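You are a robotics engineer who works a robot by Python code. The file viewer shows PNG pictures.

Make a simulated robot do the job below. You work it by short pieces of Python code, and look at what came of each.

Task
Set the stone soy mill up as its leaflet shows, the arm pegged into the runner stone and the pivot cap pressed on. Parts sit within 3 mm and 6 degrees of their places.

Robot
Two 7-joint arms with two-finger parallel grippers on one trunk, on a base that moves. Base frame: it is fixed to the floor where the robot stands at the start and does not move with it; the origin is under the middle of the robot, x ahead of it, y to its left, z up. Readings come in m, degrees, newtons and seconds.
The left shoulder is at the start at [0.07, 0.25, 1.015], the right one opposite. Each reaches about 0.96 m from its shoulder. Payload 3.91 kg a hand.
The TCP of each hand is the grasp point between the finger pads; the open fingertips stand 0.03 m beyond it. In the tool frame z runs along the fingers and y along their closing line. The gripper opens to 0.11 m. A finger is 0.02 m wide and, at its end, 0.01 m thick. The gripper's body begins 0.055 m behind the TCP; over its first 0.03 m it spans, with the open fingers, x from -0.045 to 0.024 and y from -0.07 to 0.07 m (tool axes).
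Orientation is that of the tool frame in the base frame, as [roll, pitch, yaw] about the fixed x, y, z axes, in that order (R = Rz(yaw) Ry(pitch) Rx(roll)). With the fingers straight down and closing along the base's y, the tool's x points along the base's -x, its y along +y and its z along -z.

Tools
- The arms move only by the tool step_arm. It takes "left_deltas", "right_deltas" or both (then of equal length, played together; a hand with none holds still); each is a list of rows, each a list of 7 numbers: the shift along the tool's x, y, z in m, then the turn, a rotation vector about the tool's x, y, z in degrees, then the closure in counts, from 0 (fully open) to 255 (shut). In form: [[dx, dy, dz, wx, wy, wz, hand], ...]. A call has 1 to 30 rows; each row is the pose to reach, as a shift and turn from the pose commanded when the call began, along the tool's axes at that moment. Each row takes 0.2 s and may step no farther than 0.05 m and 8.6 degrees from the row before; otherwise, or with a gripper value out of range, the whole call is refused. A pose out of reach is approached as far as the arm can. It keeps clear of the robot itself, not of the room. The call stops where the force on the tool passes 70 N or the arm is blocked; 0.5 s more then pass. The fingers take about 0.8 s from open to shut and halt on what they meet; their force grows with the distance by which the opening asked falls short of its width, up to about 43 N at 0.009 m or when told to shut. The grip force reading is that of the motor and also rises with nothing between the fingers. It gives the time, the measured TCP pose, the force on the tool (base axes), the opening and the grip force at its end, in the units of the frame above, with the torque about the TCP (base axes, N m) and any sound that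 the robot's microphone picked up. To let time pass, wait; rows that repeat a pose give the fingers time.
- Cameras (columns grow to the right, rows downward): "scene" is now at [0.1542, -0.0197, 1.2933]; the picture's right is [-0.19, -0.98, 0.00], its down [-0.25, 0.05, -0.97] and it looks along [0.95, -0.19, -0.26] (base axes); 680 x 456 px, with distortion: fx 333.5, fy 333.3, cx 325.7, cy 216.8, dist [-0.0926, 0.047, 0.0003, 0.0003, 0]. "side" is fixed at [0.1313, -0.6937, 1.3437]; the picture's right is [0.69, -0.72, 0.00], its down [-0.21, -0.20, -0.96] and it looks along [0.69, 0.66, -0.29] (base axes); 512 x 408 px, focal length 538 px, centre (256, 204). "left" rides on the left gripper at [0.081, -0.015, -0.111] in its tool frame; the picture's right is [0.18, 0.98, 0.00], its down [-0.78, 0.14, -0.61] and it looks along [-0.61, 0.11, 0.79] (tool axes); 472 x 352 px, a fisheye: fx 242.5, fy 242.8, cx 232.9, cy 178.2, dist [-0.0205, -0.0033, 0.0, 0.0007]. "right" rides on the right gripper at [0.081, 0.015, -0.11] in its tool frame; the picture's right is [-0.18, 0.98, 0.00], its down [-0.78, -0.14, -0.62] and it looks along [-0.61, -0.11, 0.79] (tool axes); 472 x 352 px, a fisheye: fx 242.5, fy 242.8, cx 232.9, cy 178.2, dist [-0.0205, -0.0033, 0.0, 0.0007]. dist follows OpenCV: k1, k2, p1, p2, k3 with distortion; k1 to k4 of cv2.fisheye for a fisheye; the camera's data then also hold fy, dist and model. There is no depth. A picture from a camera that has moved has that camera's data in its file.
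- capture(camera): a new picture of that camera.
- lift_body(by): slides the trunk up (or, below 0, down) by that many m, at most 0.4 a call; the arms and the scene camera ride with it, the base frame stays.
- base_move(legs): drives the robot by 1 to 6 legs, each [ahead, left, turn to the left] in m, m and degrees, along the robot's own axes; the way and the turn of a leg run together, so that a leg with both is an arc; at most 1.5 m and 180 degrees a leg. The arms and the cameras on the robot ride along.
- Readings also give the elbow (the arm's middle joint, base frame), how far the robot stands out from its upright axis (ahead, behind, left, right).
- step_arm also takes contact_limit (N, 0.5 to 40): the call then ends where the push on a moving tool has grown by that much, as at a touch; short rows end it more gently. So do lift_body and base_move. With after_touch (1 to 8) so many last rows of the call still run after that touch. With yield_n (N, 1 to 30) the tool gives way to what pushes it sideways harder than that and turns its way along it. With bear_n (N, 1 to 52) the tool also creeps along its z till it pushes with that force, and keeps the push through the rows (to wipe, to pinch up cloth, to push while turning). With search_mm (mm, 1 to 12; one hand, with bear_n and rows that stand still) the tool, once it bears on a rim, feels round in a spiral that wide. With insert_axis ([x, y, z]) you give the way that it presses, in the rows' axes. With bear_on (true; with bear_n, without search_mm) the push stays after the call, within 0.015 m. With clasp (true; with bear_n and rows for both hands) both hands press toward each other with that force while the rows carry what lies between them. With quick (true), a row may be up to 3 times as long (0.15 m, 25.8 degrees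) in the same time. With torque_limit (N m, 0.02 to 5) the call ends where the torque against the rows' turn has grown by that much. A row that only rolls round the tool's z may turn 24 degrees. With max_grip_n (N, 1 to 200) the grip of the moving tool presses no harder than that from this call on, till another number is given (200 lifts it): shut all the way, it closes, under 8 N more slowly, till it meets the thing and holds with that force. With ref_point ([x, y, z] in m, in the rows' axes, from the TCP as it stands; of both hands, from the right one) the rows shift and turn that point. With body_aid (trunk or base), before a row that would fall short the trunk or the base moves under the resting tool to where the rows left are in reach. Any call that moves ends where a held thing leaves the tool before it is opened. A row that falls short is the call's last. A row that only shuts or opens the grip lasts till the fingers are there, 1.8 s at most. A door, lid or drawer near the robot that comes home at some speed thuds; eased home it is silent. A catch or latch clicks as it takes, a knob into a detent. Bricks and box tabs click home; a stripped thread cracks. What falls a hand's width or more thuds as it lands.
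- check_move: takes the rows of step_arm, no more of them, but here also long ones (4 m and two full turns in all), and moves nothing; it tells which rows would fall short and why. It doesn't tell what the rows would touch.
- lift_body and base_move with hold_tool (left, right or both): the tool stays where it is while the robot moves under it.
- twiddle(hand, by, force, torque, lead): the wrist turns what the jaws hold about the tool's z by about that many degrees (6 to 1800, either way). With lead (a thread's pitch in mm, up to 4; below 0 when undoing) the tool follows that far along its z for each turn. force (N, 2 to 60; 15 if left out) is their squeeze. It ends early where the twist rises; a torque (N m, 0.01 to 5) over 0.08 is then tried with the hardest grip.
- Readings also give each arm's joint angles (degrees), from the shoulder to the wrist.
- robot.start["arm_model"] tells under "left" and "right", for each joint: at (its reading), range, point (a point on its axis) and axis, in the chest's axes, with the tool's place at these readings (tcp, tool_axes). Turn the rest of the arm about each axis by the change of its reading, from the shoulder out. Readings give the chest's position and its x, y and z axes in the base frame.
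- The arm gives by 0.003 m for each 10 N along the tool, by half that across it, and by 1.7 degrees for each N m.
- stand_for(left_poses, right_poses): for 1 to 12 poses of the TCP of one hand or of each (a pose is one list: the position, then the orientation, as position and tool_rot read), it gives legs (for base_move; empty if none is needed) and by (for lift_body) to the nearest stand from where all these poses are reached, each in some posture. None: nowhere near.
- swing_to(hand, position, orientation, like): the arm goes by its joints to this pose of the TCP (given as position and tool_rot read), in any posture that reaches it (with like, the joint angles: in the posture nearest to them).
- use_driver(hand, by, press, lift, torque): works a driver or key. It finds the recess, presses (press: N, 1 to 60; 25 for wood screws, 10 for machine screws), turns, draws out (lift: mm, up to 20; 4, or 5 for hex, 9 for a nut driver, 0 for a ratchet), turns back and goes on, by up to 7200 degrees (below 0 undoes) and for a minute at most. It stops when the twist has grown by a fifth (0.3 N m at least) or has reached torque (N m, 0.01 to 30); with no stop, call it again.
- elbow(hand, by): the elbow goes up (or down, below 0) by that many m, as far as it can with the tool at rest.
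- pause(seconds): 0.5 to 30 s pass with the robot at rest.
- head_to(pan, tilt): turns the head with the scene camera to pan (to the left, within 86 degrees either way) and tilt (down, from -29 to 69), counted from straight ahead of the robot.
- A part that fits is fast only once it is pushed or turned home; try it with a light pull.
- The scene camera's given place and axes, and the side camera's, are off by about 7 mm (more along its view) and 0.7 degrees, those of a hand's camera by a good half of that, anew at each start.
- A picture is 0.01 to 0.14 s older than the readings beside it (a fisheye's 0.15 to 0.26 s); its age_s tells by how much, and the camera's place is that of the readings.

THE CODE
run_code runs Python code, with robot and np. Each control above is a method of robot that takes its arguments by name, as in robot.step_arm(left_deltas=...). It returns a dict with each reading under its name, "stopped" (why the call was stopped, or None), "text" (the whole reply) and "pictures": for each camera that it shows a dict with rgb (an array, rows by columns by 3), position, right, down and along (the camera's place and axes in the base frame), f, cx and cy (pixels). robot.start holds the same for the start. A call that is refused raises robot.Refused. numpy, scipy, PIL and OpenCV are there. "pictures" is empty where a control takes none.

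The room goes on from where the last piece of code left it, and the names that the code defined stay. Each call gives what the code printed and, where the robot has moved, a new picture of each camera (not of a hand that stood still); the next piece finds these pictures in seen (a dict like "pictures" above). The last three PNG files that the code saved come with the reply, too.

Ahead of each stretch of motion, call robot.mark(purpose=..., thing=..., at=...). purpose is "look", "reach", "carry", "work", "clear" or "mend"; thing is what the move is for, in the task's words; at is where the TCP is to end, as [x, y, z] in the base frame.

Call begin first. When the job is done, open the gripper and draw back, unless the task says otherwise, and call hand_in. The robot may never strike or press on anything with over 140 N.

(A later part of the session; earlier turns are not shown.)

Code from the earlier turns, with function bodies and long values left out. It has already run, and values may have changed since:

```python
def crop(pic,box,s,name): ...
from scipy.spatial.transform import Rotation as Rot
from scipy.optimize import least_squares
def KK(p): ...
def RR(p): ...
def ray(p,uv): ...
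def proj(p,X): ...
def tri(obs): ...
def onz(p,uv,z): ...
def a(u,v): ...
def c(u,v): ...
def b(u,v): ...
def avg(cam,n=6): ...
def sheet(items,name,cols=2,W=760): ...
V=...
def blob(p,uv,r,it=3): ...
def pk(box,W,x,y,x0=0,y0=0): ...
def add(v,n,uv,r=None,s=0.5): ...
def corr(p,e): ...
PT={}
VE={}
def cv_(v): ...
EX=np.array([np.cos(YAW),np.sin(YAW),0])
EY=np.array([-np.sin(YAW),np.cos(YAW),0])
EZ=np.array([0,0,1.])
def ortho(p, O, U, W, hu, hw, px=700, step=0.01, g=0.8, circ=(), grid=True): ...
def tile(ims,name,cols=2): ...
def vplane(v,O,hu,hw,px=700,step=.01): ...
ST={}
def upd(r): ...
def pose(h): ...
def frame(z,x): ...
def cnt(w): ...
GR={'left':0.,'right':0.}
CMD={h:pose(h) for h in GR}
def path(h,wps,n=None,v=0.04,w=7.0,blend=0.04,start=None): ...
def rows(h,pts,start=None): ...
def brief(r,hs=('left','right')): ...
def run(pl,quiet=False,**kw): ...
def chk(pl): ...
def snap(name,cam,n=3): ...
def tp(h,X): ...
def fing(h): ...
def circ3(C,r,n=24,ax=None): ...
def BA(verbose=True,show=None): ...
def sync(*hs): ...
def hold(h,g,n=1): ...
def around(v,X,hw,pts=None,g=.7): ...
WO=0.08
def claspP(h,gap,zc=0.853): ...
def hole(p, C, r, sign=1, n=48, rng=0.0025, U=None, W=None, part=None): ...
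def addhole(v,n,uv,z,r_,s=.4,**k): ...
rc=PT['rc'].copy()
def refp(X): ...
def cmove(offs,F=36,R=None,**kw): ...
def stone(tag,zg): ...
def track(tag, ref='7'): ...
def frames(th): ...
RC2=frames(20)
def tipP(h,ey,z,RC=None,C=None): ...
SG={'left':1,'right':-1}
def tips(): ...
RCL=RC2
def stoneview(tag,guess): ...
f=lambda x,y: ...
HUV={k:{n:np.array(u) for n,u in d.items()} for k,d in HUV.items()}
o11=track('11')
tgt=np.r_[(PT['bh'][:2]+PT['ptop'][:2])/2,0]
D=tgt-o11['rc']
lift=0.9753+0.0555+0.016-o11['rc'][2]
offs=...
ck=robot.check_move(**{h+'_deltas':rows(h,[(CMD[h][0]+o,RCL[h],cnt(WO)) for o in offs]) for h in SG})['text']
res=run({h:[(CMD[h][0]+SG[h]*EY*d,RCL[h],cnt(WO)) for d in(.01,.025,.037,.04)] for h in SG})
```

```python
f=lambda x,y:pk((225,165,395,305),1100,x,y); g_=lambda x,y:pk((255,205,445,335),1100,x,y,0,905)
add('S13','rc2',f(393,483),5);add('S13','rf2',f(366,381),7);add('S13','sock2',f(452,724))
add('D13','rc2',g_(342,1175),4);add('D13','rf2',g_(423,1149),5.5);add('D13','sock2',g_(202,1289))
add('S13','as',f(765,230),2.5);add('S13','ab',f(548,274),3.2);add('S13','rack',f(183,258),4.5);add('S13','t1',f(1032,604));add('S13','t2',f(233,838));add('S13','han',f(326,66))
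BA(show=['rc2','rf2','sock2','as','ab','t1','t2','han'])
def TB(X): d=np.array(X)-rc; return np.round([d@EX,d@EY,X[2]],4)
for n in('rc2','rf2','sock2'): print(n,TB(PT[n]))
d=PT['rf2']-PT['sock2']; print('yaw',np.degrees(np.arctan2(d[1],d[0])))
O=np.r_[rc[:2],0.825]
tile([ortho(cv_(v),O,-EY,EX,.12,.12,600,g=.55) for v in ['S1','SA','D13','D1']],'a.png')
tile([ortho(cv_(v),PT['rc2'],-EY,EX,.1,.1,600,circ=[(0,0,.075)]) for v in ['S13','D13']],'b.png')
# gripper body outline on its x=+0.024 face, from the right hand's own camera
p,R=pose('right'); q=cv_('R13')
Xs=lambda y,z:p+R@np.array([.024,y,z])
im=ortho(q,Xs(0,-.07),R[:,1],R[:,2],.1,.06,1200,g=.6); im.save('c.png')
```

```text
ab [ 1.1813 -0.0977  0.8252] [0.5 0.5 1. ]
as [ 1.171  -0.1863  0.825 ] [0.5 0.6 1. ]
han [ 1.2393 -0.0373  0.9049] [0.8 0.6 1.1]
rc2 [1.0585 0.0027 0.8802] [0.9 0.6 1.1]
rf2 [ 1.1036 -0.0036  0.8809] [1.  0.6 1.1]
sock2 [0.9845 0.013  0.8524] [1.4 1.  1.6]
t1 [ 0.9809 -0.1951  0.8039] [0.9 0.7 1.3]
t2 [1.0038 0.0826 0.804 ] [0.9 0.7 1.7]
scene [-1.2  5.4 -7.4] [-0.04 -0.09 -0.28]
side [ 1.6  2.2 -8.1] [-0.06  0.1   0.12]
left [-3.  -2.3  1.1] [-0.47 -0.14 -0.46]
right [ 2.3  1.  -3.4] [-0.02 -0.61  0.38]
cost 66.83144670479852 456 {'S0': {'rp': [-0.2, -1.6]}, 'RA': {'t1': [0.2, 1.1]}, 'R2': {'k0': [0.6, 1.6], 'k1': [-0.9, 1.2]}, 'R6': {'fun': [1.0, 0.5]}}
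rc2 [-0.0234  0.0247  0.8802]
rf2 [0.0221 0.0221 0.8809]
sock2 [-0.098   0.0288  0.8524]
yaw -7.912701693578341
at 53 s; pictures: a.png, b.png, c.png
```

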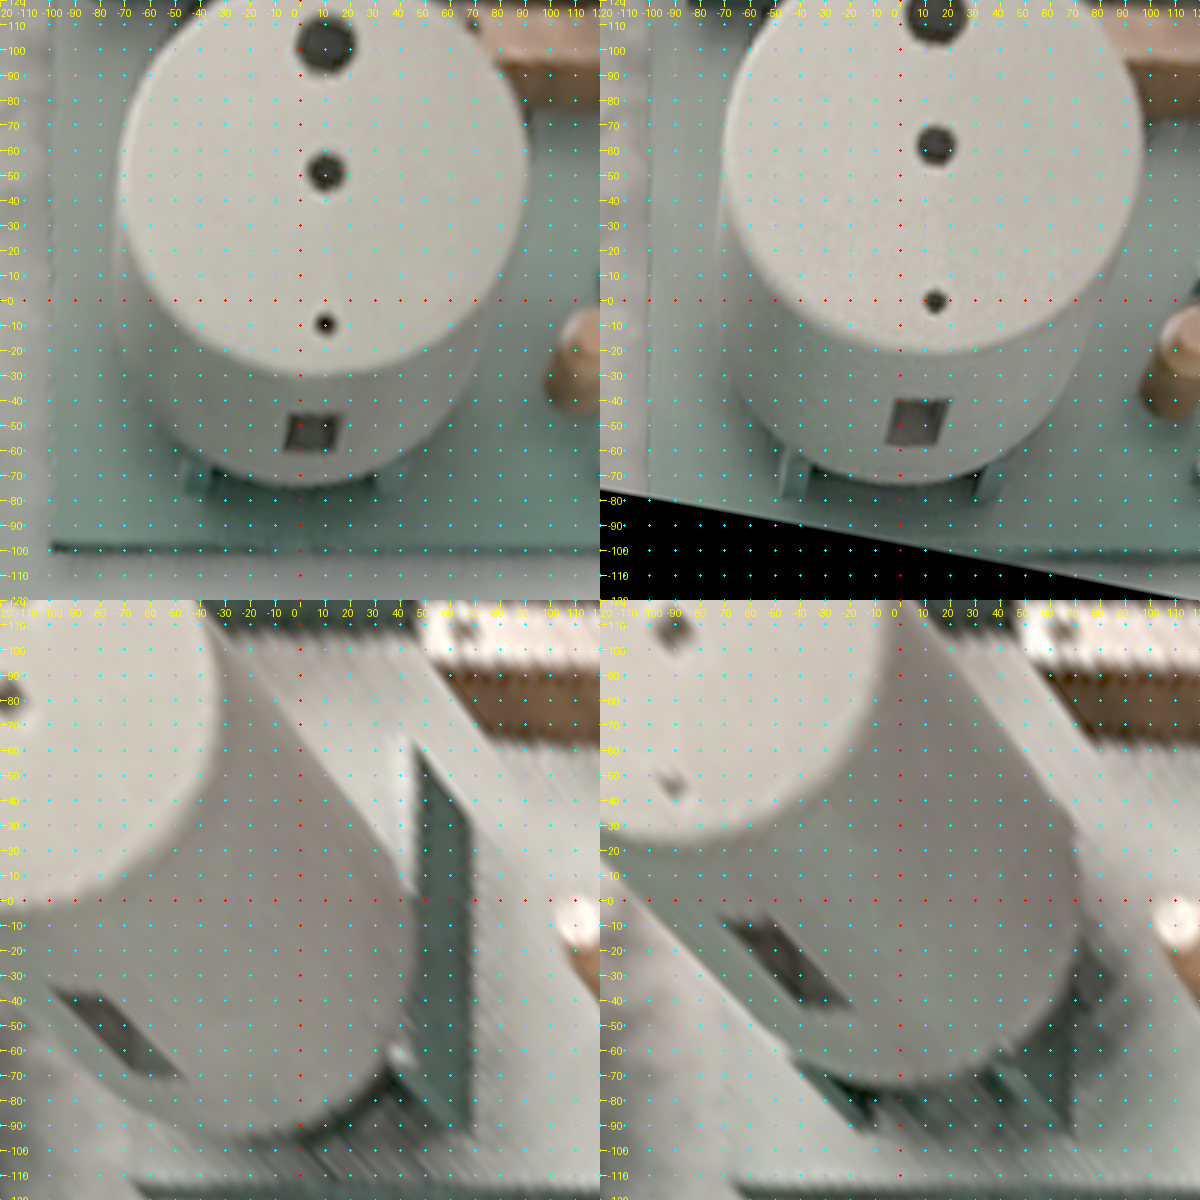

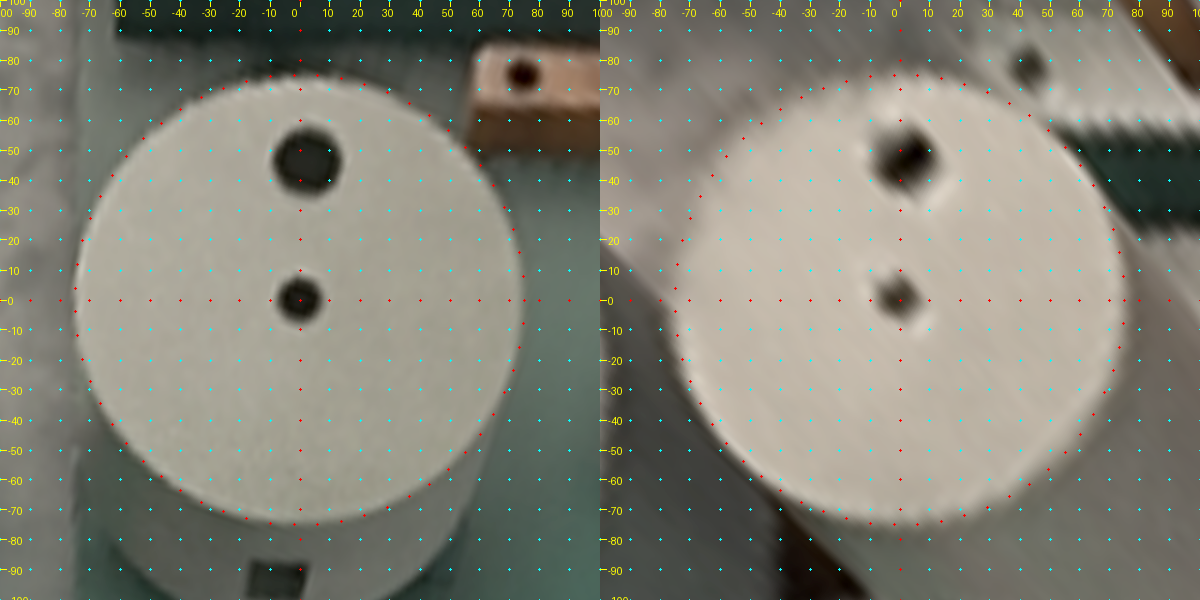

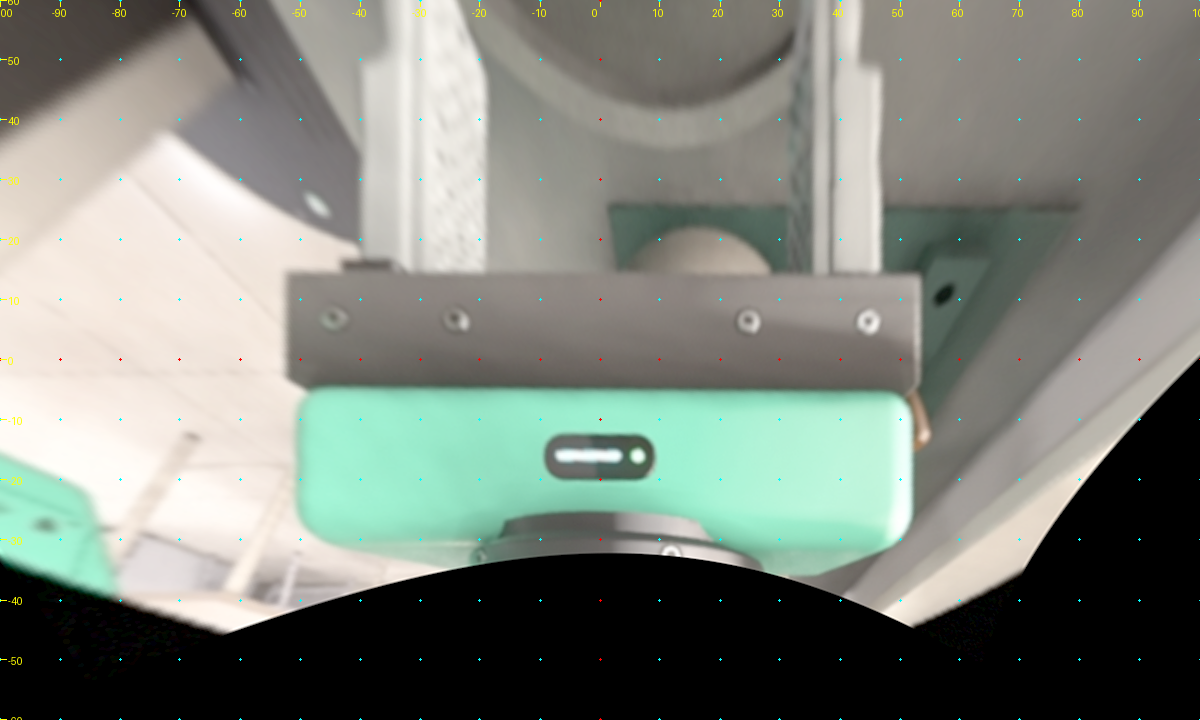

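```python
AM=robot.start['arm_model']
def fk(h,q,ch=None):
    m=AM[h]; R=np.eye(3); t=np.zeros(3); pts=[]
    for i in range(7):
        a_=np.array(m['axis'][i]); a_=a_/np.linalg.norm(a_); p=np.array(m['point'][i])
        pts.append(R@p+t)
        Ri=Rot.from_rotvec(a_*np.radians(q[i]-m['at'][i])).as_matrix()
        t=R@(p-Ri@p)+t; R=R@Ri
    cp,cR=ch if ch is not None else (np.array(ST['chest position']),np.array(ST['chest axes']))
    return cp+cR@(R@np.array(m['tcp'])+t),cR@R@np.array(m['tool_axes']),np.array(pts)@cR.T+cp
print(ST['chest axes'])
cR=Rot.from_euler('z',-4.4,degrees=True).as_matrix(); CH=(np.array(ST['chest position']),cR)
for h in SG:
    p,R,pts=fk(h,ST[h+'_joint angles'],CH); print(p,pose(h)[0],np.degrees(Rot.from_matrix(R.T@pose(h)[1]).magnitude()),pts[3])
def ik(h,P_,R_,q0,ch):
    rg=np.array(AM[h]['range']); q0=np.clip(q0,rg[:,0]+3.1,rg[:,1]-3.1)
    def e(q):
        p,R,_=fk(h,q,ch); return np.r_[(p-P_)*1000,np.degrees(Rot.from_matrix(R_.T@R).as_rotvec())*3,(q-q0)*0.01]
    so=least_squares(e,q0,bounds=(rg[:,0]+3,rg[:,1]-3)); return so.x,np.abs(so.fun[:6]).max()
def WP(ex,ey,z): return np.r_[rc[:2],0]+ex*EX+ey*EY+z*EZ
def RP(pitch,xs,roll=0):
    a_=np.radians(pitch); return frame(np.cos(a_)*EX-np.sin(a_)*EZ,xs*EY)@Rot.from_euler('z',roll,degrees=True).as_matrix()
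for back in (0,.12):
  ch=(CH[0]-back*EX,cR)
  for h in('right',):
    for xs,ro in((1,180),(1,-180),(-1,180),(-1,-180)):
        print('back',back,h,xs,ro)
        q=np.array(ST[h+'_joint angles'],float)
        if xs==-1: q[6]+=180
        seq=[(WP(-.13,.022,1.0),RP(70,xs)),(WP(-.14,.022,.95),RP(45,xs)),(WP(-.14,.022,.9),RP(20,xs)),(WP(-.14,.022,.862),RP(0,xs)),(WP(-.064,.022,.862),RP(0,xs)),(WP(-.05,.022,.93),RP(45,xs)),(WP(-.02,.022,.96),RP(90,xs)),(WP(-.02,.022,.96),RP(90,xs,ro/2)),(WP(-.02,.022,.96),RP(90,xs,ro)),(WP(-.05,.05,1.0),RP(45,xs,ro)),(WP(-.07,.15,1.02),RP(0,xs,ro)),(WP(-.078,.266,1.02),RP(0,xs,ro)),(WP(-.078,.266,.95),RP(0,xs,ro)),(WP(-.16,.266,.95),RP(0,xs,ro))]
        out=[]
        for P_,R_ in seq:
            q,e=ik(h,P_,R_,q,ch); out.append((q.round(0),round(e,1),TB(fk(h,q,ch)[2][3]).round(2)))
        if max(o[1] for o in out)<1: 
            for o in out: print('  ',*o)
        else: print('   fails',[o[1] for o in out])
```

```text
[[0.997, -0.0773, -0.0042], [0.0773, 0.997, -0.0008], [0.0043, 0.0005, 1.0]]
[1.07   0.3314 1.0089] [1.0726 0.3311 1.0026] 0.8680475272451129 [0.847  0.6893 1.2156]
[1.053  0.1604 1.0126] [1.0559 0.1595 1.0071] 0.993633940341099 [ 0.9181 -0.2526  1.1723]
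back 0 right 1 180
   fails [np.float64(0.0), np.float64(0.0), np.float64(6.2), np.float64(48.6), np.float64(37.0), np.float64(0.0), np.float64(0.0), np.float64(0.0), np.float64(0.0), np.float64(0.0), np.float64(78.3), np.float64(71.1), np.float64(85.3), np.float64(86.0)]
back 0 right 1 -180
   fails [np.float64(0.0), np.float64(0.0), np.float64(6.2), np.float64(48.6), np.float64(37.0), np.float64(0.0), np.float64(0.0), np.float64(0.0), np.float64(57.1), np.float64(0.0), np.float64(0.0), np.float64(0.0), np.float64(0.0), np.float64(19.8)]
back 0 right -1 180
   fails [np.float64(5.6), np.float64(1.7), np.float64(72.1), np.float64(131.9), np.float64(123.4), np.float64(0.0), np.float64(0.0), np.float64(80.5), np.float64(240.9), np.float64(0.0), np.float64(0.0), np.float64(0.0), np.float64(0.0), np.float64(0.0)]
back 0 right -1 -180
   fails [np.float64(5.6), np.float64(1.7), np.float64(72.1), np.float64(131.9), np.float64(123.4), np.float64(0.0), np.float64(0.0), np.float64(0.0), np.float64(0.0), np.float64(0.0), np.float64(0.0), np.float64(0.0), np.float64(0.0), np.float64(21.5)]
back 0.12 right 1 180
   fails [np.float64(0.0), np.float64(0.0), np.float64(9.7), np.float64(39.9), np.float64(41.1), np.float64(0.0), np.float64(0.0), np.float64(0.0), np.float64(0.0), np.float64(0.0), np.float64(73.7), np.float64(68.6), np.float64(81.5), np.float64(84.6)]
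back 0.12 right 1 -180
   fails [np.float64(0.0), np.float64(0.0), np.float64(9.7), np.float64(39.9), np.float64(41.1), np.float64(0.0), np.float64(0.0), np.float64(0.0), np.float64(84.1), np.float64(0.0), np.float64(0.0), np.float64(0.0), np.float64(0.0), np.float64(0.0)]
back 0.12 right -1 180
   fails [np.float64(0.0), np.float64(0.0), np.float64(57.8), np.float64(118.6), np.float64(110.3), np.float64(0.0), np.float64(0.0), np.float64(85.0), np.float64(222.6), np.float64(0.0), np.float64(0.0), np.float64(0.0), np.float64(0.0), np.float64(0.0)]
back 0.12 right -1 -180
   fails [np.float64(0.0), np.float64(0.0), np.float64(57.8), np.float64(118.6), np.float64(110.3), np.float64(0.0), np.float64(0.0), np.float64(0.0), np.float64(0.0), np.float64(0.0), np.float64(0.0), np.float64(0.0), np.float64(0.0), np.float64(0.0)]
at 53 s; pictures: none, as the robot has not moved
```

```python
import time
AX={h:[np.array(a_)/np.linalg.norm(a_) for a_ in AM[h]['axis']] for h in SG}
def rot(a_,t):
    K=np.array([[0,-a_[2],a_[1]],[a_[2],0,-a_[0]],[-a_[1],a_[0],0]]); return np.eye(3)+np.sin(t)*K+(1-np.cos(t))*K@K
def fkj(h,q,ch):
    m=AM[h]; R=ch[1].copy(); t=ch[0].copy(); pts=[];ax=[]
    for i in range(7):
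        p=np.array(m['point'][i]); pts.append(R@p+t); ax.append(R@AX[h][i])
        Ri=rot(AX[h][i],np.radians(q[i]-m['at'][i])); t=R@(p-Ri@p)+t; R=R@Ri
    P_=R@np.array(m['tcp'])+t; pts=np.array(pts); ax=np.array(ax)
    return P_,R@np.array(m['tool_axes']),pts,np.r_[np.cross(ax,P_-pts).T,ax.T]
def track_ik(h,seq,q,ch,sub=6,k=0.03):
    rg=np.array(AM[h]['range'],float); mid=rg.mean(1); hw=(rg[:,1]-rg[:,0])/2; q=np.array(q,float); out=[]
    P0,R0=fkj(h,q,ch)[:2]
    for P1,R1 in seq:
        rv=Rot.from_matrix(R0.T@R1).as_rotvec()
        for s in np.linspace(0,1,sub+1)[1:]:
            P_=P0+(P1-P0)*s; R_=R0@Rot.from_rotvec(rv*s).as_matrix()
            for it in range(5):
                p,R,pts,J=fkj(h,q,ch); E=R_@R.T; e=np.r_[P_-p,.5*np.array([E[2,1]-E[1,2],E[0,2]-E[2,0],E[1,0]-E[0,1]])]
                Jp=J.T@np.linalg.inv(J@J.T+1e-5*np.eye(6)); u=(q-mid)/hw
                dq=Jp@e+(np.eye(7)-Jp@J)@(-k*4*u**5)*(it<3); dq=dq/max(1,np.abs(dq).max()/.3)
                q=np.clip(q+np.degrees(dq),rg[:,0],rg[:,1])
        p,R,pts,J=fkj(h,q,ch); out.append((q.copy(),np.linalg.norm(p-P1)*1000+np.degrees(Rot.from_matrix(R.T@R1).magnitude()),pts[3],(hw-np.abs(q-mid)).min())); P0,R0=P1,R1
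    return out
def seqf(xs,ro):
    return [(WP(-.13,.022,1.0),RP(70,xs)),(WP(-.14,.022,.95),RP(45,xs)),(WP(-.14,.022,.862),RP(0,xs)),(WP(-.064,.022,.862),RP(0,xs)),(WP(-.05,.022,.93),RP(45,xs)),(WP(-.02,.022,.96),RP(90,xs)),(WP(-.02,.022,.96),RP(90,xs,ro/2)),(WP(-.02,.022,.96),RP(90,xs,ro)),(WP(-.05,.05,1.0),RP(45,xs,ro)),(WP(-.07,.15,1.02),RP(0,xs,ro)),(WP(-.078,.266,1.02),RP(0,xs,ro)),(WP(-.078,.266,.95),RP(0,xs,ro)),(WP(-.16,.266,.95),RP(0,xs,ro))]
t0=time.time(); best=[]
for h in('right','left'):
  for back in(0,.12,.24):
    for dz in(0,-.15,-.3):
      ch=(CH[0]-back*EX+dz*EZ,cR)
      for xs in(1,-1):
        for ro in(180,-180):
            q=np.array(ST[h+'_joint angles'],float)
            if xs==(-1 if h=='right' else 1): q[6]+=180
            o=track_ik(h,seqf(xs,ro),q,ch,sub=4)
            best.append((round(max(x[1] for x in o),1),round(min(x[3] for x in o),0),h,back,dz,xs,ro))
print(time.time()-t0)
for b_ in sorted(best,key=lambda b:(b[0]>2,-b[1],b[0]))[:16]: print(b_)
```

```text
6.935372591018677
(np.float64(30.4), np.float64(0.0), 'right', 0.12, -0.3, 1, 180)
(np.float64(34.1), np.float64(0.0), 'right', 0, -0.15, 1, -180)
(np.float64(34.8), np.float64(0.0), 'right', 0, -0.3, 1, -180)
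(np.float64(46.3), np.float64(0.0), 'left', 0.12, -0.15, -1, 180)
(np.float64(51.3), np.float64(0.0), 'right', 0.12, -0.15, 1, -180)
(np.float64(53.9), np.float64(0.0), 'right', 0.12, -0.3, 1, -180)
(np.float64(54.2), np.float64(0.0), 'right', 0.24, -0.3, 1, 180)
(np.float64(57.8), np.float64(0.0), 'right', 0.12, 0, 1, -180)
(np.float64(58.5), np.float64(0.0), 'right', 0, -0.3, 1, 180)
(np.float64(62.2), np.float64(0.0), 'left', 0, -0.3, -1, -180)
(np.float64(64.6), np.float64(0.0), 'left', 0, -0.3, 1, 180)
(np.float64(71.5), np.float64(0.0), 'left', 0, -0.15, -1, 180)
(np.float64(71.5), np.float64(0.0), 'left', 0.12, 0, -1, 180)
(np.float64(71.7), np.float64(0.0), 'left', 0.12, -0.3, -1, 180)
(np.float64(72.1), np.float64(0.0), 'left', 0, -0.3, -1, 180)
(np.float64(72.6), np.float64(0.0), 'right', 0.24, -0.3, -1, -180)
at 53 s; pictures: none, as the robot has not moved
```

```python
for h,back,dz,xs,ro in [('right',.12,-.15,1,180),('right',.12,-.15,1,-180),('right',.12,-.15,-1,-180),('left',.12,-.15,-1,180)]:
    ch=(CH[0]-back*EX+dz*EZ,cR); q=np.array(ST[h+'_joint angles'],float)
    if xs==(-1 if h=='right' else 1): q[6]+=180
    print(h,back,dz,xs,ro)
    for o in track_ik(h,seqf(xs,ro),q,ch,sub=5): print('  ',o[0].round(0),round(o[1],1),TB(o[2]).round(2))
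```

```text
right 0.12 -0.15 1 180
   [112.  32. -93. 105. -89.  89. -17.] 0.0 [-0.32 -0.32  1.15]
   [ 111.   35. -102.  122. -121.   81.    2.] 0.0 [-0.33 -0.34  1.13]
   [ 113.   12. -144.  127. -164.  102.   54.] 44.7 [-0.28 -0.2   1.16]
   [ 117.    6. -147.  115. -164.   89.   62.] 18.8 [-0.28 -0.15  1.19]
   [ 126.   24. -128.  107. -114.   55.    5.] 0.0 [-0.34 -0.27  1.23]
   [ 112.   18. -109.   69.  -66.   88.  -43.] 0.0 [-0.29 -0.23  1.16]
   [ 114.   18. -112.   68.  -63.   86.   45.] 0.0 [-0.29 -0.23  1.17]
   [ 116.   18. -115.   69.  -61.   84.  135.] 0.0 [-0.29 -0.23  1.18]
   [ 122.   26. -113.  104. -109.   66.  172.] 2.2 [-0.33 -0.29  1.21]
   [  91.   18.  -91.  112. -164.   92.  172.] 66.3 [-0.26 -0.23  1.03]
   [  93.    1.  -93.   98. -164.   95.  172.] 58.5 [-0.25 -0.11  1.04]
   [  88.    1.  -98.   98. -164.   95.  172.] 82.1 [-0.25 -0.11  1.  ]
   [  88.   -1.  -99.  109. -164.  107.  172.] 80.3 [-0.25 -0.1   1.01]
right 0.12 -0.15 1 -180
   [112.  32. -93. 105. -89.  89. -17.] 0.0 [-0.32 -0.32  1.15]
   [ 111.   35. -102.  122. -121.   81.    2.] 0.0 [-0.33 -0.34  1.13]
   [ 113.   12. -144.  127. -164.  102.   54.] 44.7 [-0.28 -0.2   1.16]
   [ 117.    6. -147.  115. -164.   89.   62.] 18.8 [-0.28 -0.15  1.19]
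   [ 126.   24. -128.  107. -114.   55.    5.] 0.0 [-0.34 -0.27  1.23]
   [ 112.   18. -109.   69.  -66.   88.  -43.] 0.0 [-0.29 -0.23  1.16]
   [ 107.   20. -100.   70.  -74.   92. -131.] 0.0 [-0.28 -0.24  1.13]
   [ 100.   21.  -86.   69.  -83.   99. -172.] 48.1 [-0.27 -0.25  1.08]
   [ 123.   26. -114.  104. -109.   64. -172.] 13.5 [-0.33 -0.28  1.21]
   [ 127.    4. -129.  110. -154.   83. -139.] 0.0 [-0.32 -0.14  1.25]
   [ 128.  -12. -126.   96. -143.   82. -140.] 0.0 [-0.33 -0.02  1.25]
   [ 121.  -16. -131.   96. -147.   85. -135.] 0.0 [-0.31 -0.    1.2 ]
   [ 125.  -18. -127.  106. -142.   94. -130.] 0.0 [-0.33  0.01  1.22]
right 0.12 -0.15 -1 -180
   [112.  33. -93. 105. -89.  87. 162.] 0.0 [-0.32 -0.33  1.15]
   [  98.   37.  -88.  123. -125.   88.  172.] 4.1 [-0.32 -0.35  1.07]
   [  70.   39.  -94.  134. -164.   91.  172.] 158.0 [-0.34 -0.36  0.91]
   [  69.   38.  -90.  122. -164.   81.  172.] 149.0 [-0.34 -0.35  0.9 ]
   [  79.   31.  -70.  108. -137.   91.  157.] 0.0 [-0.3  -0.32  0.96]
   [ 93.  20. -75.  69. -92. 106. 140.] 0.0 [-0.26 -0.24  1.05]
   [100.  20. -88.  68. -82. 100.  50.] 0.0 [-0.27 -0.24  1.09]
   [103.  20. -93.  69. -79.  97. -40.] 0.0 [-0.27 -0.24  1.11]
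   [ 112.   28. -100.  103. -115.   76.   -9.] 0.0 [-0.31 -0.3   1.15]
   [ 115.   11. -115.  110. -162.   90.   26.] 0.0 [-0.28 -0.18  1.18]
   [ 119.   -8. -118.   96. -150.   88.   31.] 0.0 [-0.3  -0.05  1.2 ]
   [ 116.  -12. -126.   95. -151.   89.   39.] 0.0 [-0.29 -0.02  1.18]
   [ 120.  -16. -123.  106. -145.   99.   45.] 0.0 [-0.31 -0.    1.2 ]
left 0.12 -0.15 -1 180
   [117.   3. -99.  84. -82.  83. -10.] 0.0 [-0.29  0.38  1.2 ]
   [ 118.    2. -108.  101. -110.   77.   14.] 0.0 [-0.29  0.37  1.2 ]
   [ 111.  -15. -133.  105. -154.  100.   51.] 0.0 [-0.29  0.26  1.14]
   [ 109.  -13. -135.   95. -157.   90.   48.] 0.0 [-0.28  0.27  1.13]
   [ 113.    1. -111.   87. -112.   70.    4.] 0.0 [-0.28  0.36  1.17]
   [105.  -9. -97.  42. -74.  95. -40.] 0.0 [-0.27  0.29  1.11]
   [ 104.   -8.  -95.   43.  -76.   95. -129.] 0.0 [-0.27  0.3   1.11]
   [ 100.   -8.  -87.   43.  -84.   98. -172.] 46.3 [-0.26  0.3   1.09]
   [ 121.    5. -111.   89. -104.   67. -172.] 8.9 [-0.3   0.39  1.22]
   [ 129.    9. -132.  115. -158.   81. -137.] 0.0 [-0.33  0.42  1.26]
   [ 134.   24. -141.  125. -164.   76. -136.] 19.3 [-0.37  0.53  1.26]
   [ 129.   16. -147.  124. -164.   82. -124.] 18.6 [-0.34  0.48  1.25]
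   [ 132.   14. -147.  137. -164.   93. -121.] 8.9 [-0.35  0.46  1.27]
at 53 s; pictures: none, as the robot has not moved
```

```python
def RQ(pitch,roll): return RP(pitch,-1,roll)
def seq2():
    return [(WP(-.13,.022,1.03),RQ(0,0)),(WP(-.14,.022,.862),RQ(0,0)),(WP(-.064,.022,.862),RQ(0,0)),(WP(-.05,.022,.93),RQ(45,0)),(WP(-.02,.022,.96),RQ(85,0)),(WP(-.02,.022,.96),RQ(85,-100)),(WP(-.03,.022,.97),RQ(65,-135)),(WP(-.05,.05,1.0),RQ(35,-165)),(WP(-.07,.15,1.02),RQ(0,-180)),(WP(-.078,.266,1.02),RQ(0,-180)),(WP(-.078,.266,.95),RQ(0,-180)),(WP(-.15,.266,.95),RQ(0,-180))]
for back,dz in[(0,0),(0,-.1),(.1,-.1)]:
    ch=(CH[0]-back*EX+dz*EZ,cR); print(back,dz)
    q,e=ik('right',*seq2()[0],np.array([90,30,-90,120,10,-85,50.]),ch)
    for o in track_ik('right',seq2(),q,ch,sub=5,k=.01): print('  ',o[0].round(0),round(o[1],1),TB(o[2]).round(2))
q1,e=ik('right',*seq2()[0],np.array([90,30,-90,120,10,-85,50.]),CH); q0=np.array(ST['right_joint angles'])
print(q1,e)
for s in np.linspace(0,1,9):
    p,R,pts,_=fkj('right',q0+(q1-q0)*s,CH); print(round(s,2),TB(p),R[:,2].round(2),TB(pts[5]))
```

```text
0 0
   [  66.   35. -100.  142.  -30. -109.   -2.] 0.0 [-0.21 -0.34  1.03]
   [  48.   35. -106.  125.  -51.  -99.    9.] 0.0 [-0.28 -0.34  0.94]
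   [ 48.  36. -98. 118. -46. -88.  10.] 0.0 [-0.27 -0.34  0.94]
   [ 60.  36. -75. 126.  23. -94. -11.] 0.0 [-0.23 -0.34  1.  ]
   [  70.   29.  -67.  103.   71. -103.  -23.] 0.0 [-0.19 -0.31  1.05]
   [  79.   31.  -79.  102.   78.  -96. -120.] 0.0 [-0.18 -0.32  1.11]
   [  86.   35.  -89.  116.   62.  -87. -143.] 0.0 [-0.19 -0.34  1.14]
   [  96.   30. -106.  128.   32.  -90. -149.] 0.0 [-0.17 -0.31  1.2 ]
   [  99.    3. -123.  121.    8. -114. -143.] 0.0 [-0.13 -0.13  1.22]
   [  98.  -12. -119.  106.   15. -113. -145.] 0.0 [-0.14 -0.02  1.21]
   [  92.  -15. -126.  101.   12. -113. -140.] 0.0 [-0.14 -0.    1.17]
   [  95.  -23. -128.  108.   22. -115. -132.] 29.7 [-0.16  0.04  1.19]
0 -0.1
   [ 131.   12. -134.  144.   22. -108.   54.] 26.2 [-0.22 -0.19  1.32]
   [ 105.   -2. -147.  138.   11. -115.   68.] 50.2 [-0.14 -0.1   1.15]
   [ 104.   10. -146.  129.   -0. -111.   55.] 0.0 [-0.14 -0.18  1.15]
   [ 123.   28. -126.  128.   53.  -66.   22.] 0.0 [-0.22 -0.3   1.25]
   [ 118.   29. -115.  102.  109.  -73.  -24.] 0.0 [-0.21 -0.3   1.23]
   [ 110.   31. -104.  101.  102.  -82. -122.] 0.0 [-0.19 -0.31  1.19]
   [ 112.   34. -104.  115.   82.  -77. -143.] 0.0 [-0.21 -0.33  1.2 ]
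   [ 119.   28. -112.  129.   51.  -81. -146.] 0.0 [-0.21 -0.29  1.24]
   [ 122.    0. -123.  126.   28. -105. -134.] 0.0 [-0.18 -0.11  1.27]
   [ 121.  -15. -118.  110.   36. -105. -137.] 0.0 [-0.19 -0.01  1.26]
   [ 114.  -19. -125.  108.   33. -106. -132.] 0.0 [-0.18  0.02  1.21]
   [ 115.  -23. -121.  114.   38. -115. -128.] 2.5 [-0.2   0.05  1.21]
0.1 -0.1
   [ 101.   35. -109.  134.    0.  -97.   15.] 0.0 [-0.29 -0.34  1.13]
   [  81.   31. -118.  126.  -23. -100.   22.] 0.0 [-0.28 -0.32  1.  ]
   [  79.   33. -111.  115.  -22.  -87.   20.] 0.0 [-0.29 -0.32  1.  ]
   [ 93.  35. -94. 112.  47. -78.  -7.] 0.0 [-0.29 -0.34  1.09]
   [ 97.  25. -89.  81.  92. -92. -34.] 0.0 [-0.26 -0.28  1.11]
   [  97.   24.  -89.   80.   92.  -93. -134.] 0.0 [-0.26 -0.27  1.11]
   [ 101.   30.  -93.   96.   77.  -82. -157.] 0.0 [-0.27 -0.31  1.13]
   [ 109.   29. -105.  113.   47.  -76. -161.] 0.0 [-0.28 -0.3   1.18]
   [ 112.    8. -120.  112.   16.  -95. -148.] 0.0 [-0.25 -0.17  1.21]
   [ 111.   -7. -116.   98.   23.  -95. -150.] 0.0 [-0.26 -0.05  1.2 ]
   [ 105.  -10. -122.   96.   19.  -97. -144.] 0.0 [-0.25 -0.04  1.16]
   [ 106.  -13. -121.  105.   22. -107. -142.] 0.0 [-0.25 -0.02  1.17]
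[  71.8366   32.5101 -105.3523  141.      -28.6808 -112.        3.1567] 3.908422083357177
0.0 [-0.0418  0.1814  1.0126] [ 0.03  0.36 -0.93] [-0.0425  0.1151  1.1906]
0.12 [-0.086   0.2379  1.016 ] [-0.03  0.68 -0.73] [-0.0703  0.1109  1.1565]
0.25 [-0.1217  0.2737  1.0411] [-0.03  0.9  -0.43] [-0.1008  0.1045  1.1251]
0.38 [-0.1392  0.2847  1.0748] [ 0.06  0.99 -0.11] [-0.1337  0.096   1.0971]
0.5 [-0.1365  0.2705  1.1022] [0.26 0.95 0.16] [-0.1685  0.0855  1.073 ]
0.62 [-0.1208  0.2333  1.1113] [0.52 0.8  0.31] [-0.2049  0.073   1.0534]
0.75 [-0.1051  0.1767  1.0973] [0.78 0.55 0.31] [-0.2421  0.0588  1.0385]
0.88 [-0.1037  0.1052  1.0652] [0.95 0.24 0.19] [-0.2794  0.0429  1.0288]
1.0 [-0.1263  0.0247  1.0275] [ 0.99 -0.1   0.02] [-0.3163  0.0255  1.0242]
at 53 s; pictures: none, as the robot has not moved
```

```python
print(VE['S0'][:3]*1000,np.degrees(VE['S0'][3:]))
for back,lat,dz in[(.12,0,0),(.16,0,0),(.2,0,0),(.16,.06,0),(.16,0,-.08),(.16,.06,-.08)]:
    ch=(CH[0]-back*EX+lat*EY+dz*EZ,cR)
    q,e=ik('right',*seq2()[0],np.array([90,30,-100,125,0,-95,20.]),ch)
    o=track_ik('right',seq2(),q,ch,sub=5,k=.01); print(back,lat,dz,[int(x[3]) for x in o],round(max(x[1] for x in o),1))
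    if (back,lat,dz)==(.16,0,0):
        for x in o: print('  ',x[0].round(0),round(x[1],1),TB(x[2]).round(2))
```

```text
[-0.5501 -1.9389  0.1792] [-0.0786  0.0086  0.0464]
0.12 0 0 [17, 23, 34, 37, 27, 28, 15, 16, 19, 15, 13, 8] 0.0
0.16 0 0 [23, 28, 39, 45, 28, 29, 10, 12, 24, 15, 13, 13] 0.0
   [  85.   35. -107.  121.  -15.  -88.   15.] 0.0 [-0.35 -0.34  1.13]
   [  67.   31. -112.  107.  -33.  -87.   24.] 0.0 [-0.36 -0.31  1.02]
   [  66.   29. -106.   95.  -32.  -76.   24.] 0.0 [-0.36 -0.3   1.02]
   [ 82.  31. -95.  99.  37. -69. -10.] 0.0 [-0.34 -0.31  1.12]
   [ 87.  19. -88.  67.  84. -86. -43.] 0.0 [-0.3  -0.24  1.15]
   [  89.   19.  -91.   66.   86.  -86. -143.] 0.0 [-0.3  -0.23  1.16]
   [  92.   26.  -97.   84.   70.  -73. -162.] 0.0 [-0.32 -0.28  1.18]
   [  99.   26. -110.  102.   37.  -68. -159.] 0.0 [-0.32 -0.28  1.22]
   [  98.    8. -123.   99.    4.  -89. -148.] 0.0 [-0.29 -0.16  1.22]
   [  95.   -7. -119.   85.    9.  -90. -151.] 0.0 [-0.29 -0.06  1.2 ]
   [  88.   -9. -123.   80.    4.  -90. -148.] 0.0 [-0.29 -0.04  1.15]
   [  88.   -9. -122.   91.    4. -101. -148.] 0.0 [-0.3  -0.04  1.14]
0.2 0 0 [29, 33, 42, 50, 30, 21, 4, 9, 23, 15, 13, 14] 0.0
0.16 0.06 0 [20, 33, 42, 42, 32, 25, 6, 9, 21, 19, 22, 13] 0.0
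0.16 0 -0.08 [20, 26, 37, 42, 23, 23, 7, 6, 21, 16, 14, 13] 0.0
0.16 0.06 -0.08 [17, 25, 37, 40, 25, 24, 3, 3, 18, 18, 22, 13] 0.0
at 53 s; pictures: none, as the robot has not moved
```

```python
PRE=WP(-.15,.022,.93)
robot.mark(purpose="mend",thing="runner stone",at=WP(-.064,.022,.862).tolist())
res=upd(robot.base_move(legs=[[-0.14,0,0]])); print(res['robot x, y, heading'],res['stopped']); sync('left','right')
RPK=frames(60)['left']
res=run({'left':path('left',[(WP(-.037,.435,1.05),RPK,cnt(WO))])})
def chest(): return (np.array(ST['chest position']),Rot.from_euler('z',ST['robot x, y, heading'][2],degrees=True).as_matrix())
q0=np.array(ST['right_joint angles'])
q1,e=ik('right',PRE,RQ(0,0),np.array([80,33,-107,115,-20,-88,18.]),chest()); print(q1,e)
for s in np.linspace(0,1,9):
    p,R,pts,_=fkj('right',q0+(q1-q0)*s,chest()); print(round(s,2),TB(p),R[:,2].round(2),TB(pts[5]),TB(pts[3]))
```

```text
[0.3544, 0.1599, -4.3] None
t 56.9 stopped: None
  left [1.0799, 0.4149, 1.0498] [-179.8, -60.0, -94.7] F [0.4, -0.3, 0.0] T [-0.01, -0.01, -0.01] gap 0.0802 0.0 
    q [84.9, 51.0, -84.7, 65.6, -34.3, 77.4, -83.2]
  > left joints allow a turn about the tool's z of: [90.0, -280.0]
[  73.1162   32.8253 -113.096   117.8837  -28.0456  -92.7799   20.2652] 0.0004592727408094541
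0.0 [-0.1826  0.1826  1.013 ] [ 0.03  0.36 -0.93] [-0.1834  0.1166  1.1911] [-0.2822 -0.2402  1.1761]
0.12 [-0.2059  0.2269  1.0046] [-0.01  0.64 -0.77] [-0.1932  0.1077  1.152 ] [-0.2858 -0.251   1.161 ]
0.25 [-0.2181  0.257   1.0112] [ 0.01  0.85 -0.53] [-0.206   0.0977  1.1141] [-0.2903 -0.2617  1.1462]
0.38 [-0.2142  0.2686  1.0233] [ 0.13  0.95 -0.28] [-0.2218  0.0866  1.0775] [-0.2957 -0.2724  1.1317]
0.5 [-0.1951  0.2587  1.0305] [ 0.33  0.94 -0.06] [-0.2404  0.0746  1.0429] [-0.302  -0.283   1.1177]
0.62 [-0.168   0.2264  1.0246] [0.57 0.82 0.08] [-0.2617  0.0618  1.0104] [-0.3091 -0.2936  1.1042]
0.75 [-0.1441  0.173   1.0027] [0.8  0.58 0.12] [-0.2856  0.0482  0.9806] [-0.3171 -0.304   1.0912]
0.88 [-0.1351  0.1026  0.9682] [0.96 0.27 0.08] [-0.3118  0.0341  0.9536] [-0.3258 -0.3144  1.0788]
1.0 [-0.15   0.022  0.93 ] [ 1.   -0.08 -0.  ] [-0.34    0.0195  0.9299] [-0.3352 -0.3246  1.067 ]
at 57 s; pictures: scene, right, left, side
```

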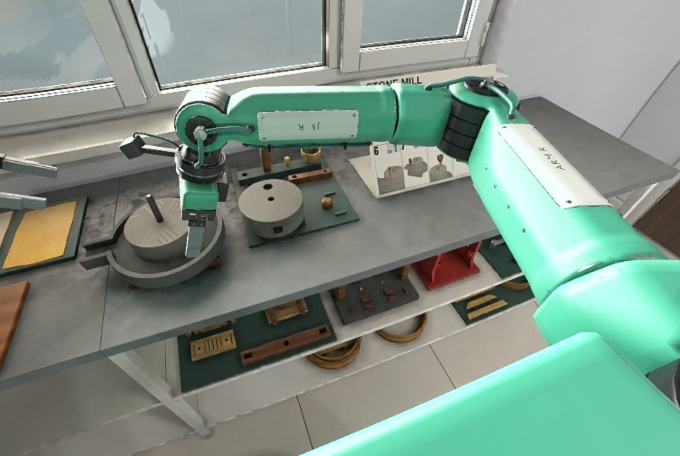

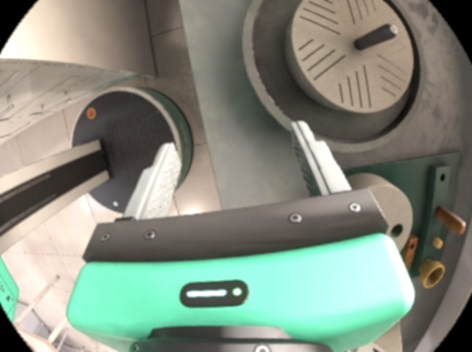

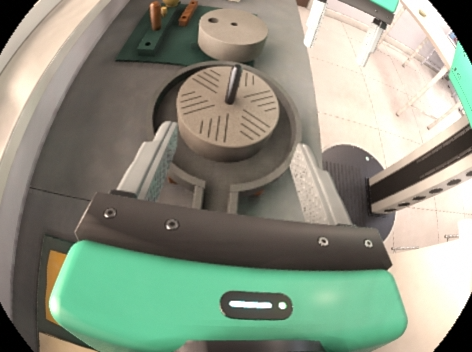

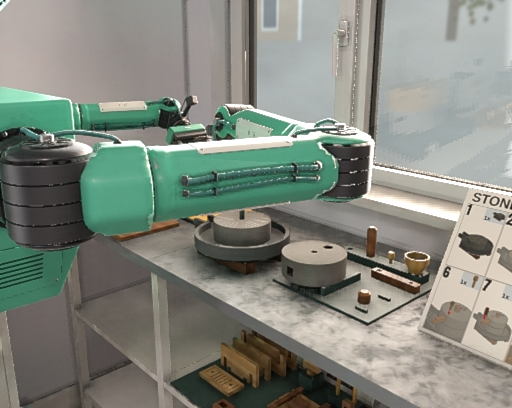

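```python
eul=lambda R:Rot.from_matrix(R).as_euler('xyz',degrees=True).tolist()
import warnings; warnings.filterwarnings('ignore')
Rpre=RQ(4,0); print(eul(Rpre))
res=upd(robot.swing_to(hand='right',position=PRE.tolist(),orientation=eul(Rpre),like=q1.tolist())); brief(res,['right']); sync('right'); print(TB(pose('right')[0]),res['right_elbow'])
snap('S14','scene');snap('R14','right');snap('L14','left');snap('D14','side')
pts=np.r_[np.array([PT[n] for n in('rc2','rf2','sock2','ptop','as','ab','t1','t2','cap','han','rack')]),circ3(PT['rc2'],.075,48),circ3(PT['rc2']-[0,0,.0555],.075,48),fing('right')]
sheet([(V['S14'][0],(130,140,370,280),proj(cv_('S14'),pts),.7),(V['R14'][0],(60,0,420,260),proj(cv_('R14'),pts),.7),(V['L14'][0],(130,0,310,130),proj(cv_('L14'),pts),.7),(V['D14'][0],(220,190,400,320),proj(cv_('D14'),pts),.7)],'a.png')
```

```text
[-94.0, 0.0, -94.70000000000002]
t 61.1 stopped: None
  right [0.9316, 0.0099, 0.9302] [-94.1, 0.1, -94.7] F [-0.3, -0.1, 1.0] T [0.04, 0.0, 0.04] gap 0.0803 0.2 
    q [70.0, 34.0, -107.2, 119.4, -24.9, -91.2, 15.4]
[-0.1505  0.0214  0.9302] [0.707, -0.3285, 1.0525]
at 61 s; pictures: scene, right, side, a.png
```

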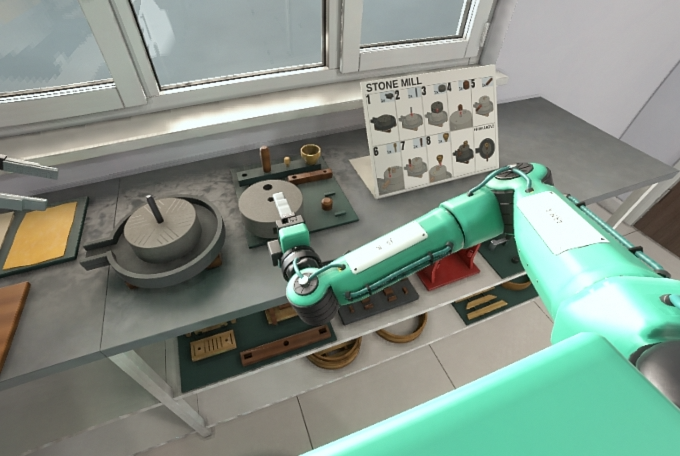

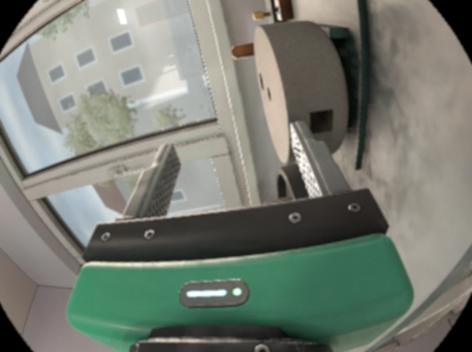

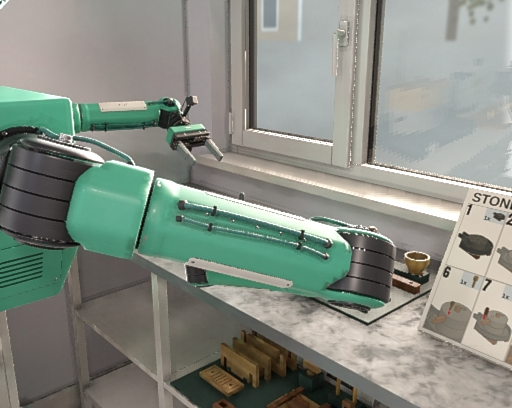

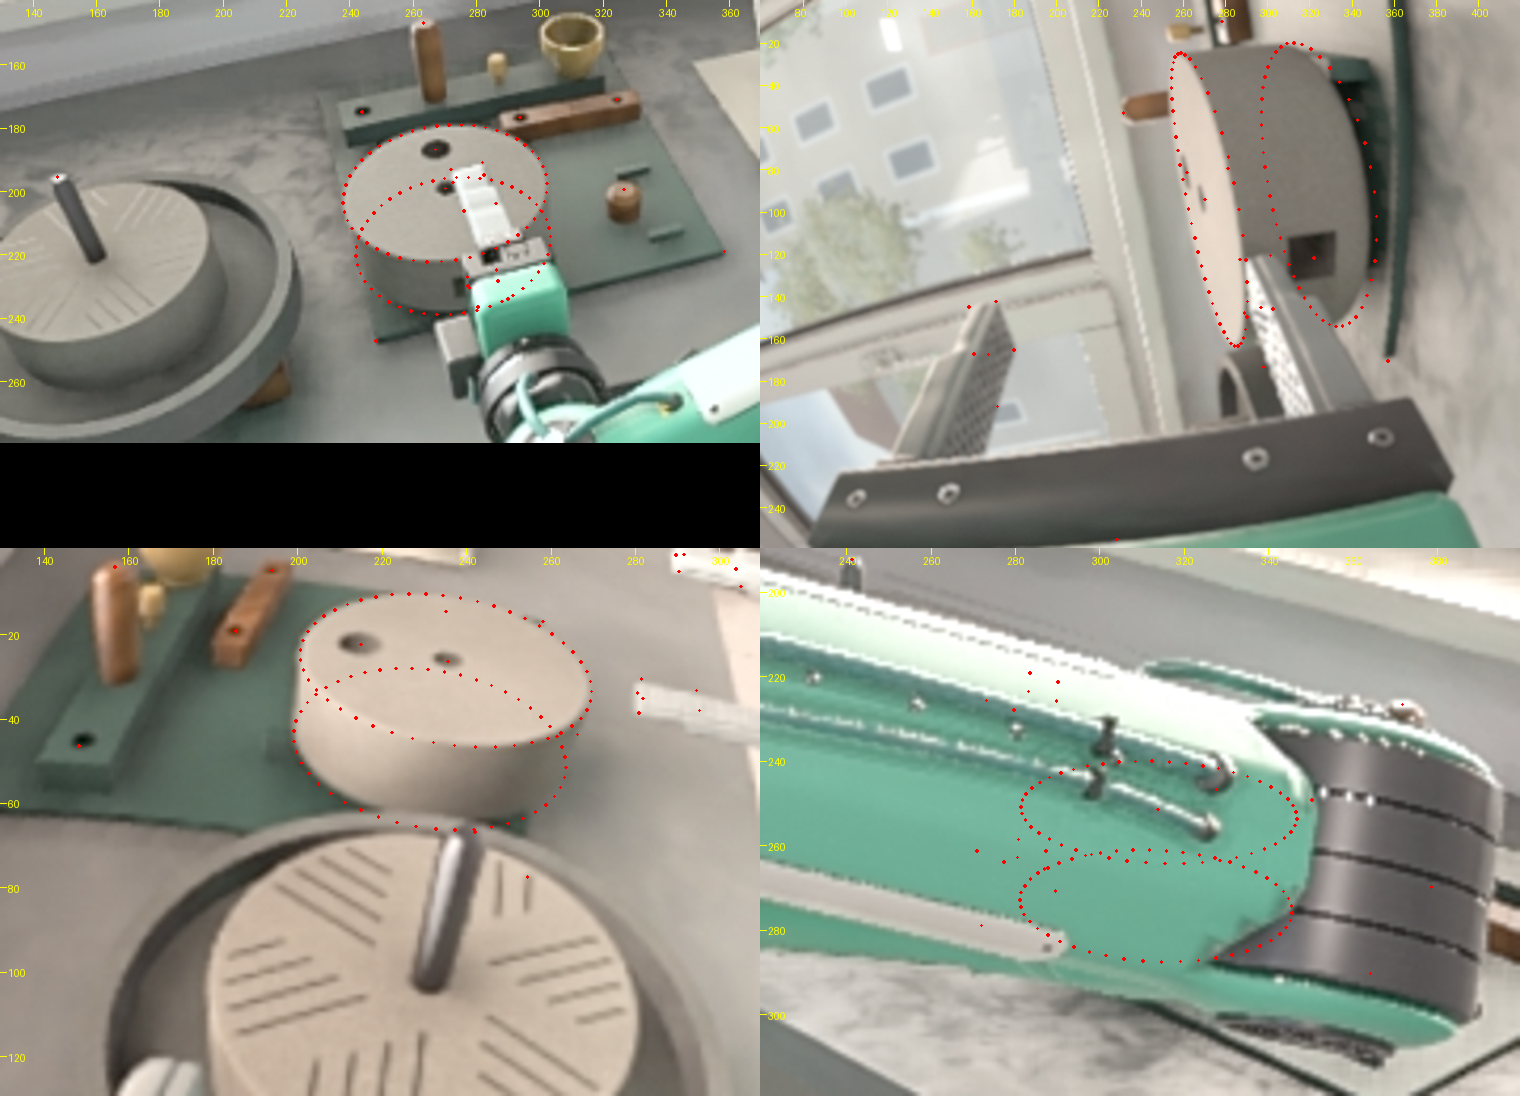

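```python
RI=RQ(1.5,0); WI=.095; ZI=0.8207+WI/2+0.0008
robot.mark(purpose="reach",thing="runner stone",at=WP(-.0644,.0225,ZI).tolist())
res=run({'right':path('right',[(WP(-.146,.0225,ZI+.015),RI,cnt(WI)),(WP(-.136,.0225,ZI),None,None)],n=6,blend=.008)}); print(TB(pose('right')[0]),res['right_elbow'])
snap('R15','right');snap('S15','scene');snap('D15','side')
def lowfinger(h='right',sg=1):
    g=ST[h+'_finger_gap']/2
    return tp(h,[[x,sg*(g+t),z] for x in(-.01,.01) for t,z in((0,.03),(.01,.03),(.015,0),(0,-.03))])
print([TB(x) for x in lowfinger()])
rail=[WP(-.065,y,z) for y in(-.046,-.036,.037,.047) for z in(.8037,.825)]
pts=np.r_[circ3(PT['rc2']-[0,0,.0555],.075,48),lowfinger(),rail]
sheet([(V['R15'][0],(240,10,380,220),proj(cv_('R15'),pts),.6),(V['D15'][0],(180,200,440,400),None,.7)],'a.png')
```

```text
t 62.8 stopped: None
  right [0.9474, 0.0109, 0.8702] [-91.4, -0.2, -94.8] F [-0.6, -0.6, -0.6] T [-0.02, 0.03, -0.02] gap 0.0954 0.0 
    q [65.6, 31.2, -110.3, 110.2, -32.2, -89.1, 21.1]
  > right joints allow a turn about the tool's z of: [230.0, -220.0]
[-0.1348  0.0237  0.8702] [0.7055, -0.3106, 1.0211]
[array([-0.106 ,  0.0335,  0.8217]), array([-0.1062,  0.0335,  0.8117]), array([-0.1363,  0.0335,  0.8075]), array([-0.1659,  0.0336,  0.8232]), array([-0.106 ,  0.0135,  0.8218]), array([-0.1062,  0.0135,  0.8118]), array([-0.1364,  0.0135,  0.8076]), array([-0.166 ,  0.0136,  0.8233])]
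at 63 s; pictures: scene, right, side, a.png
```

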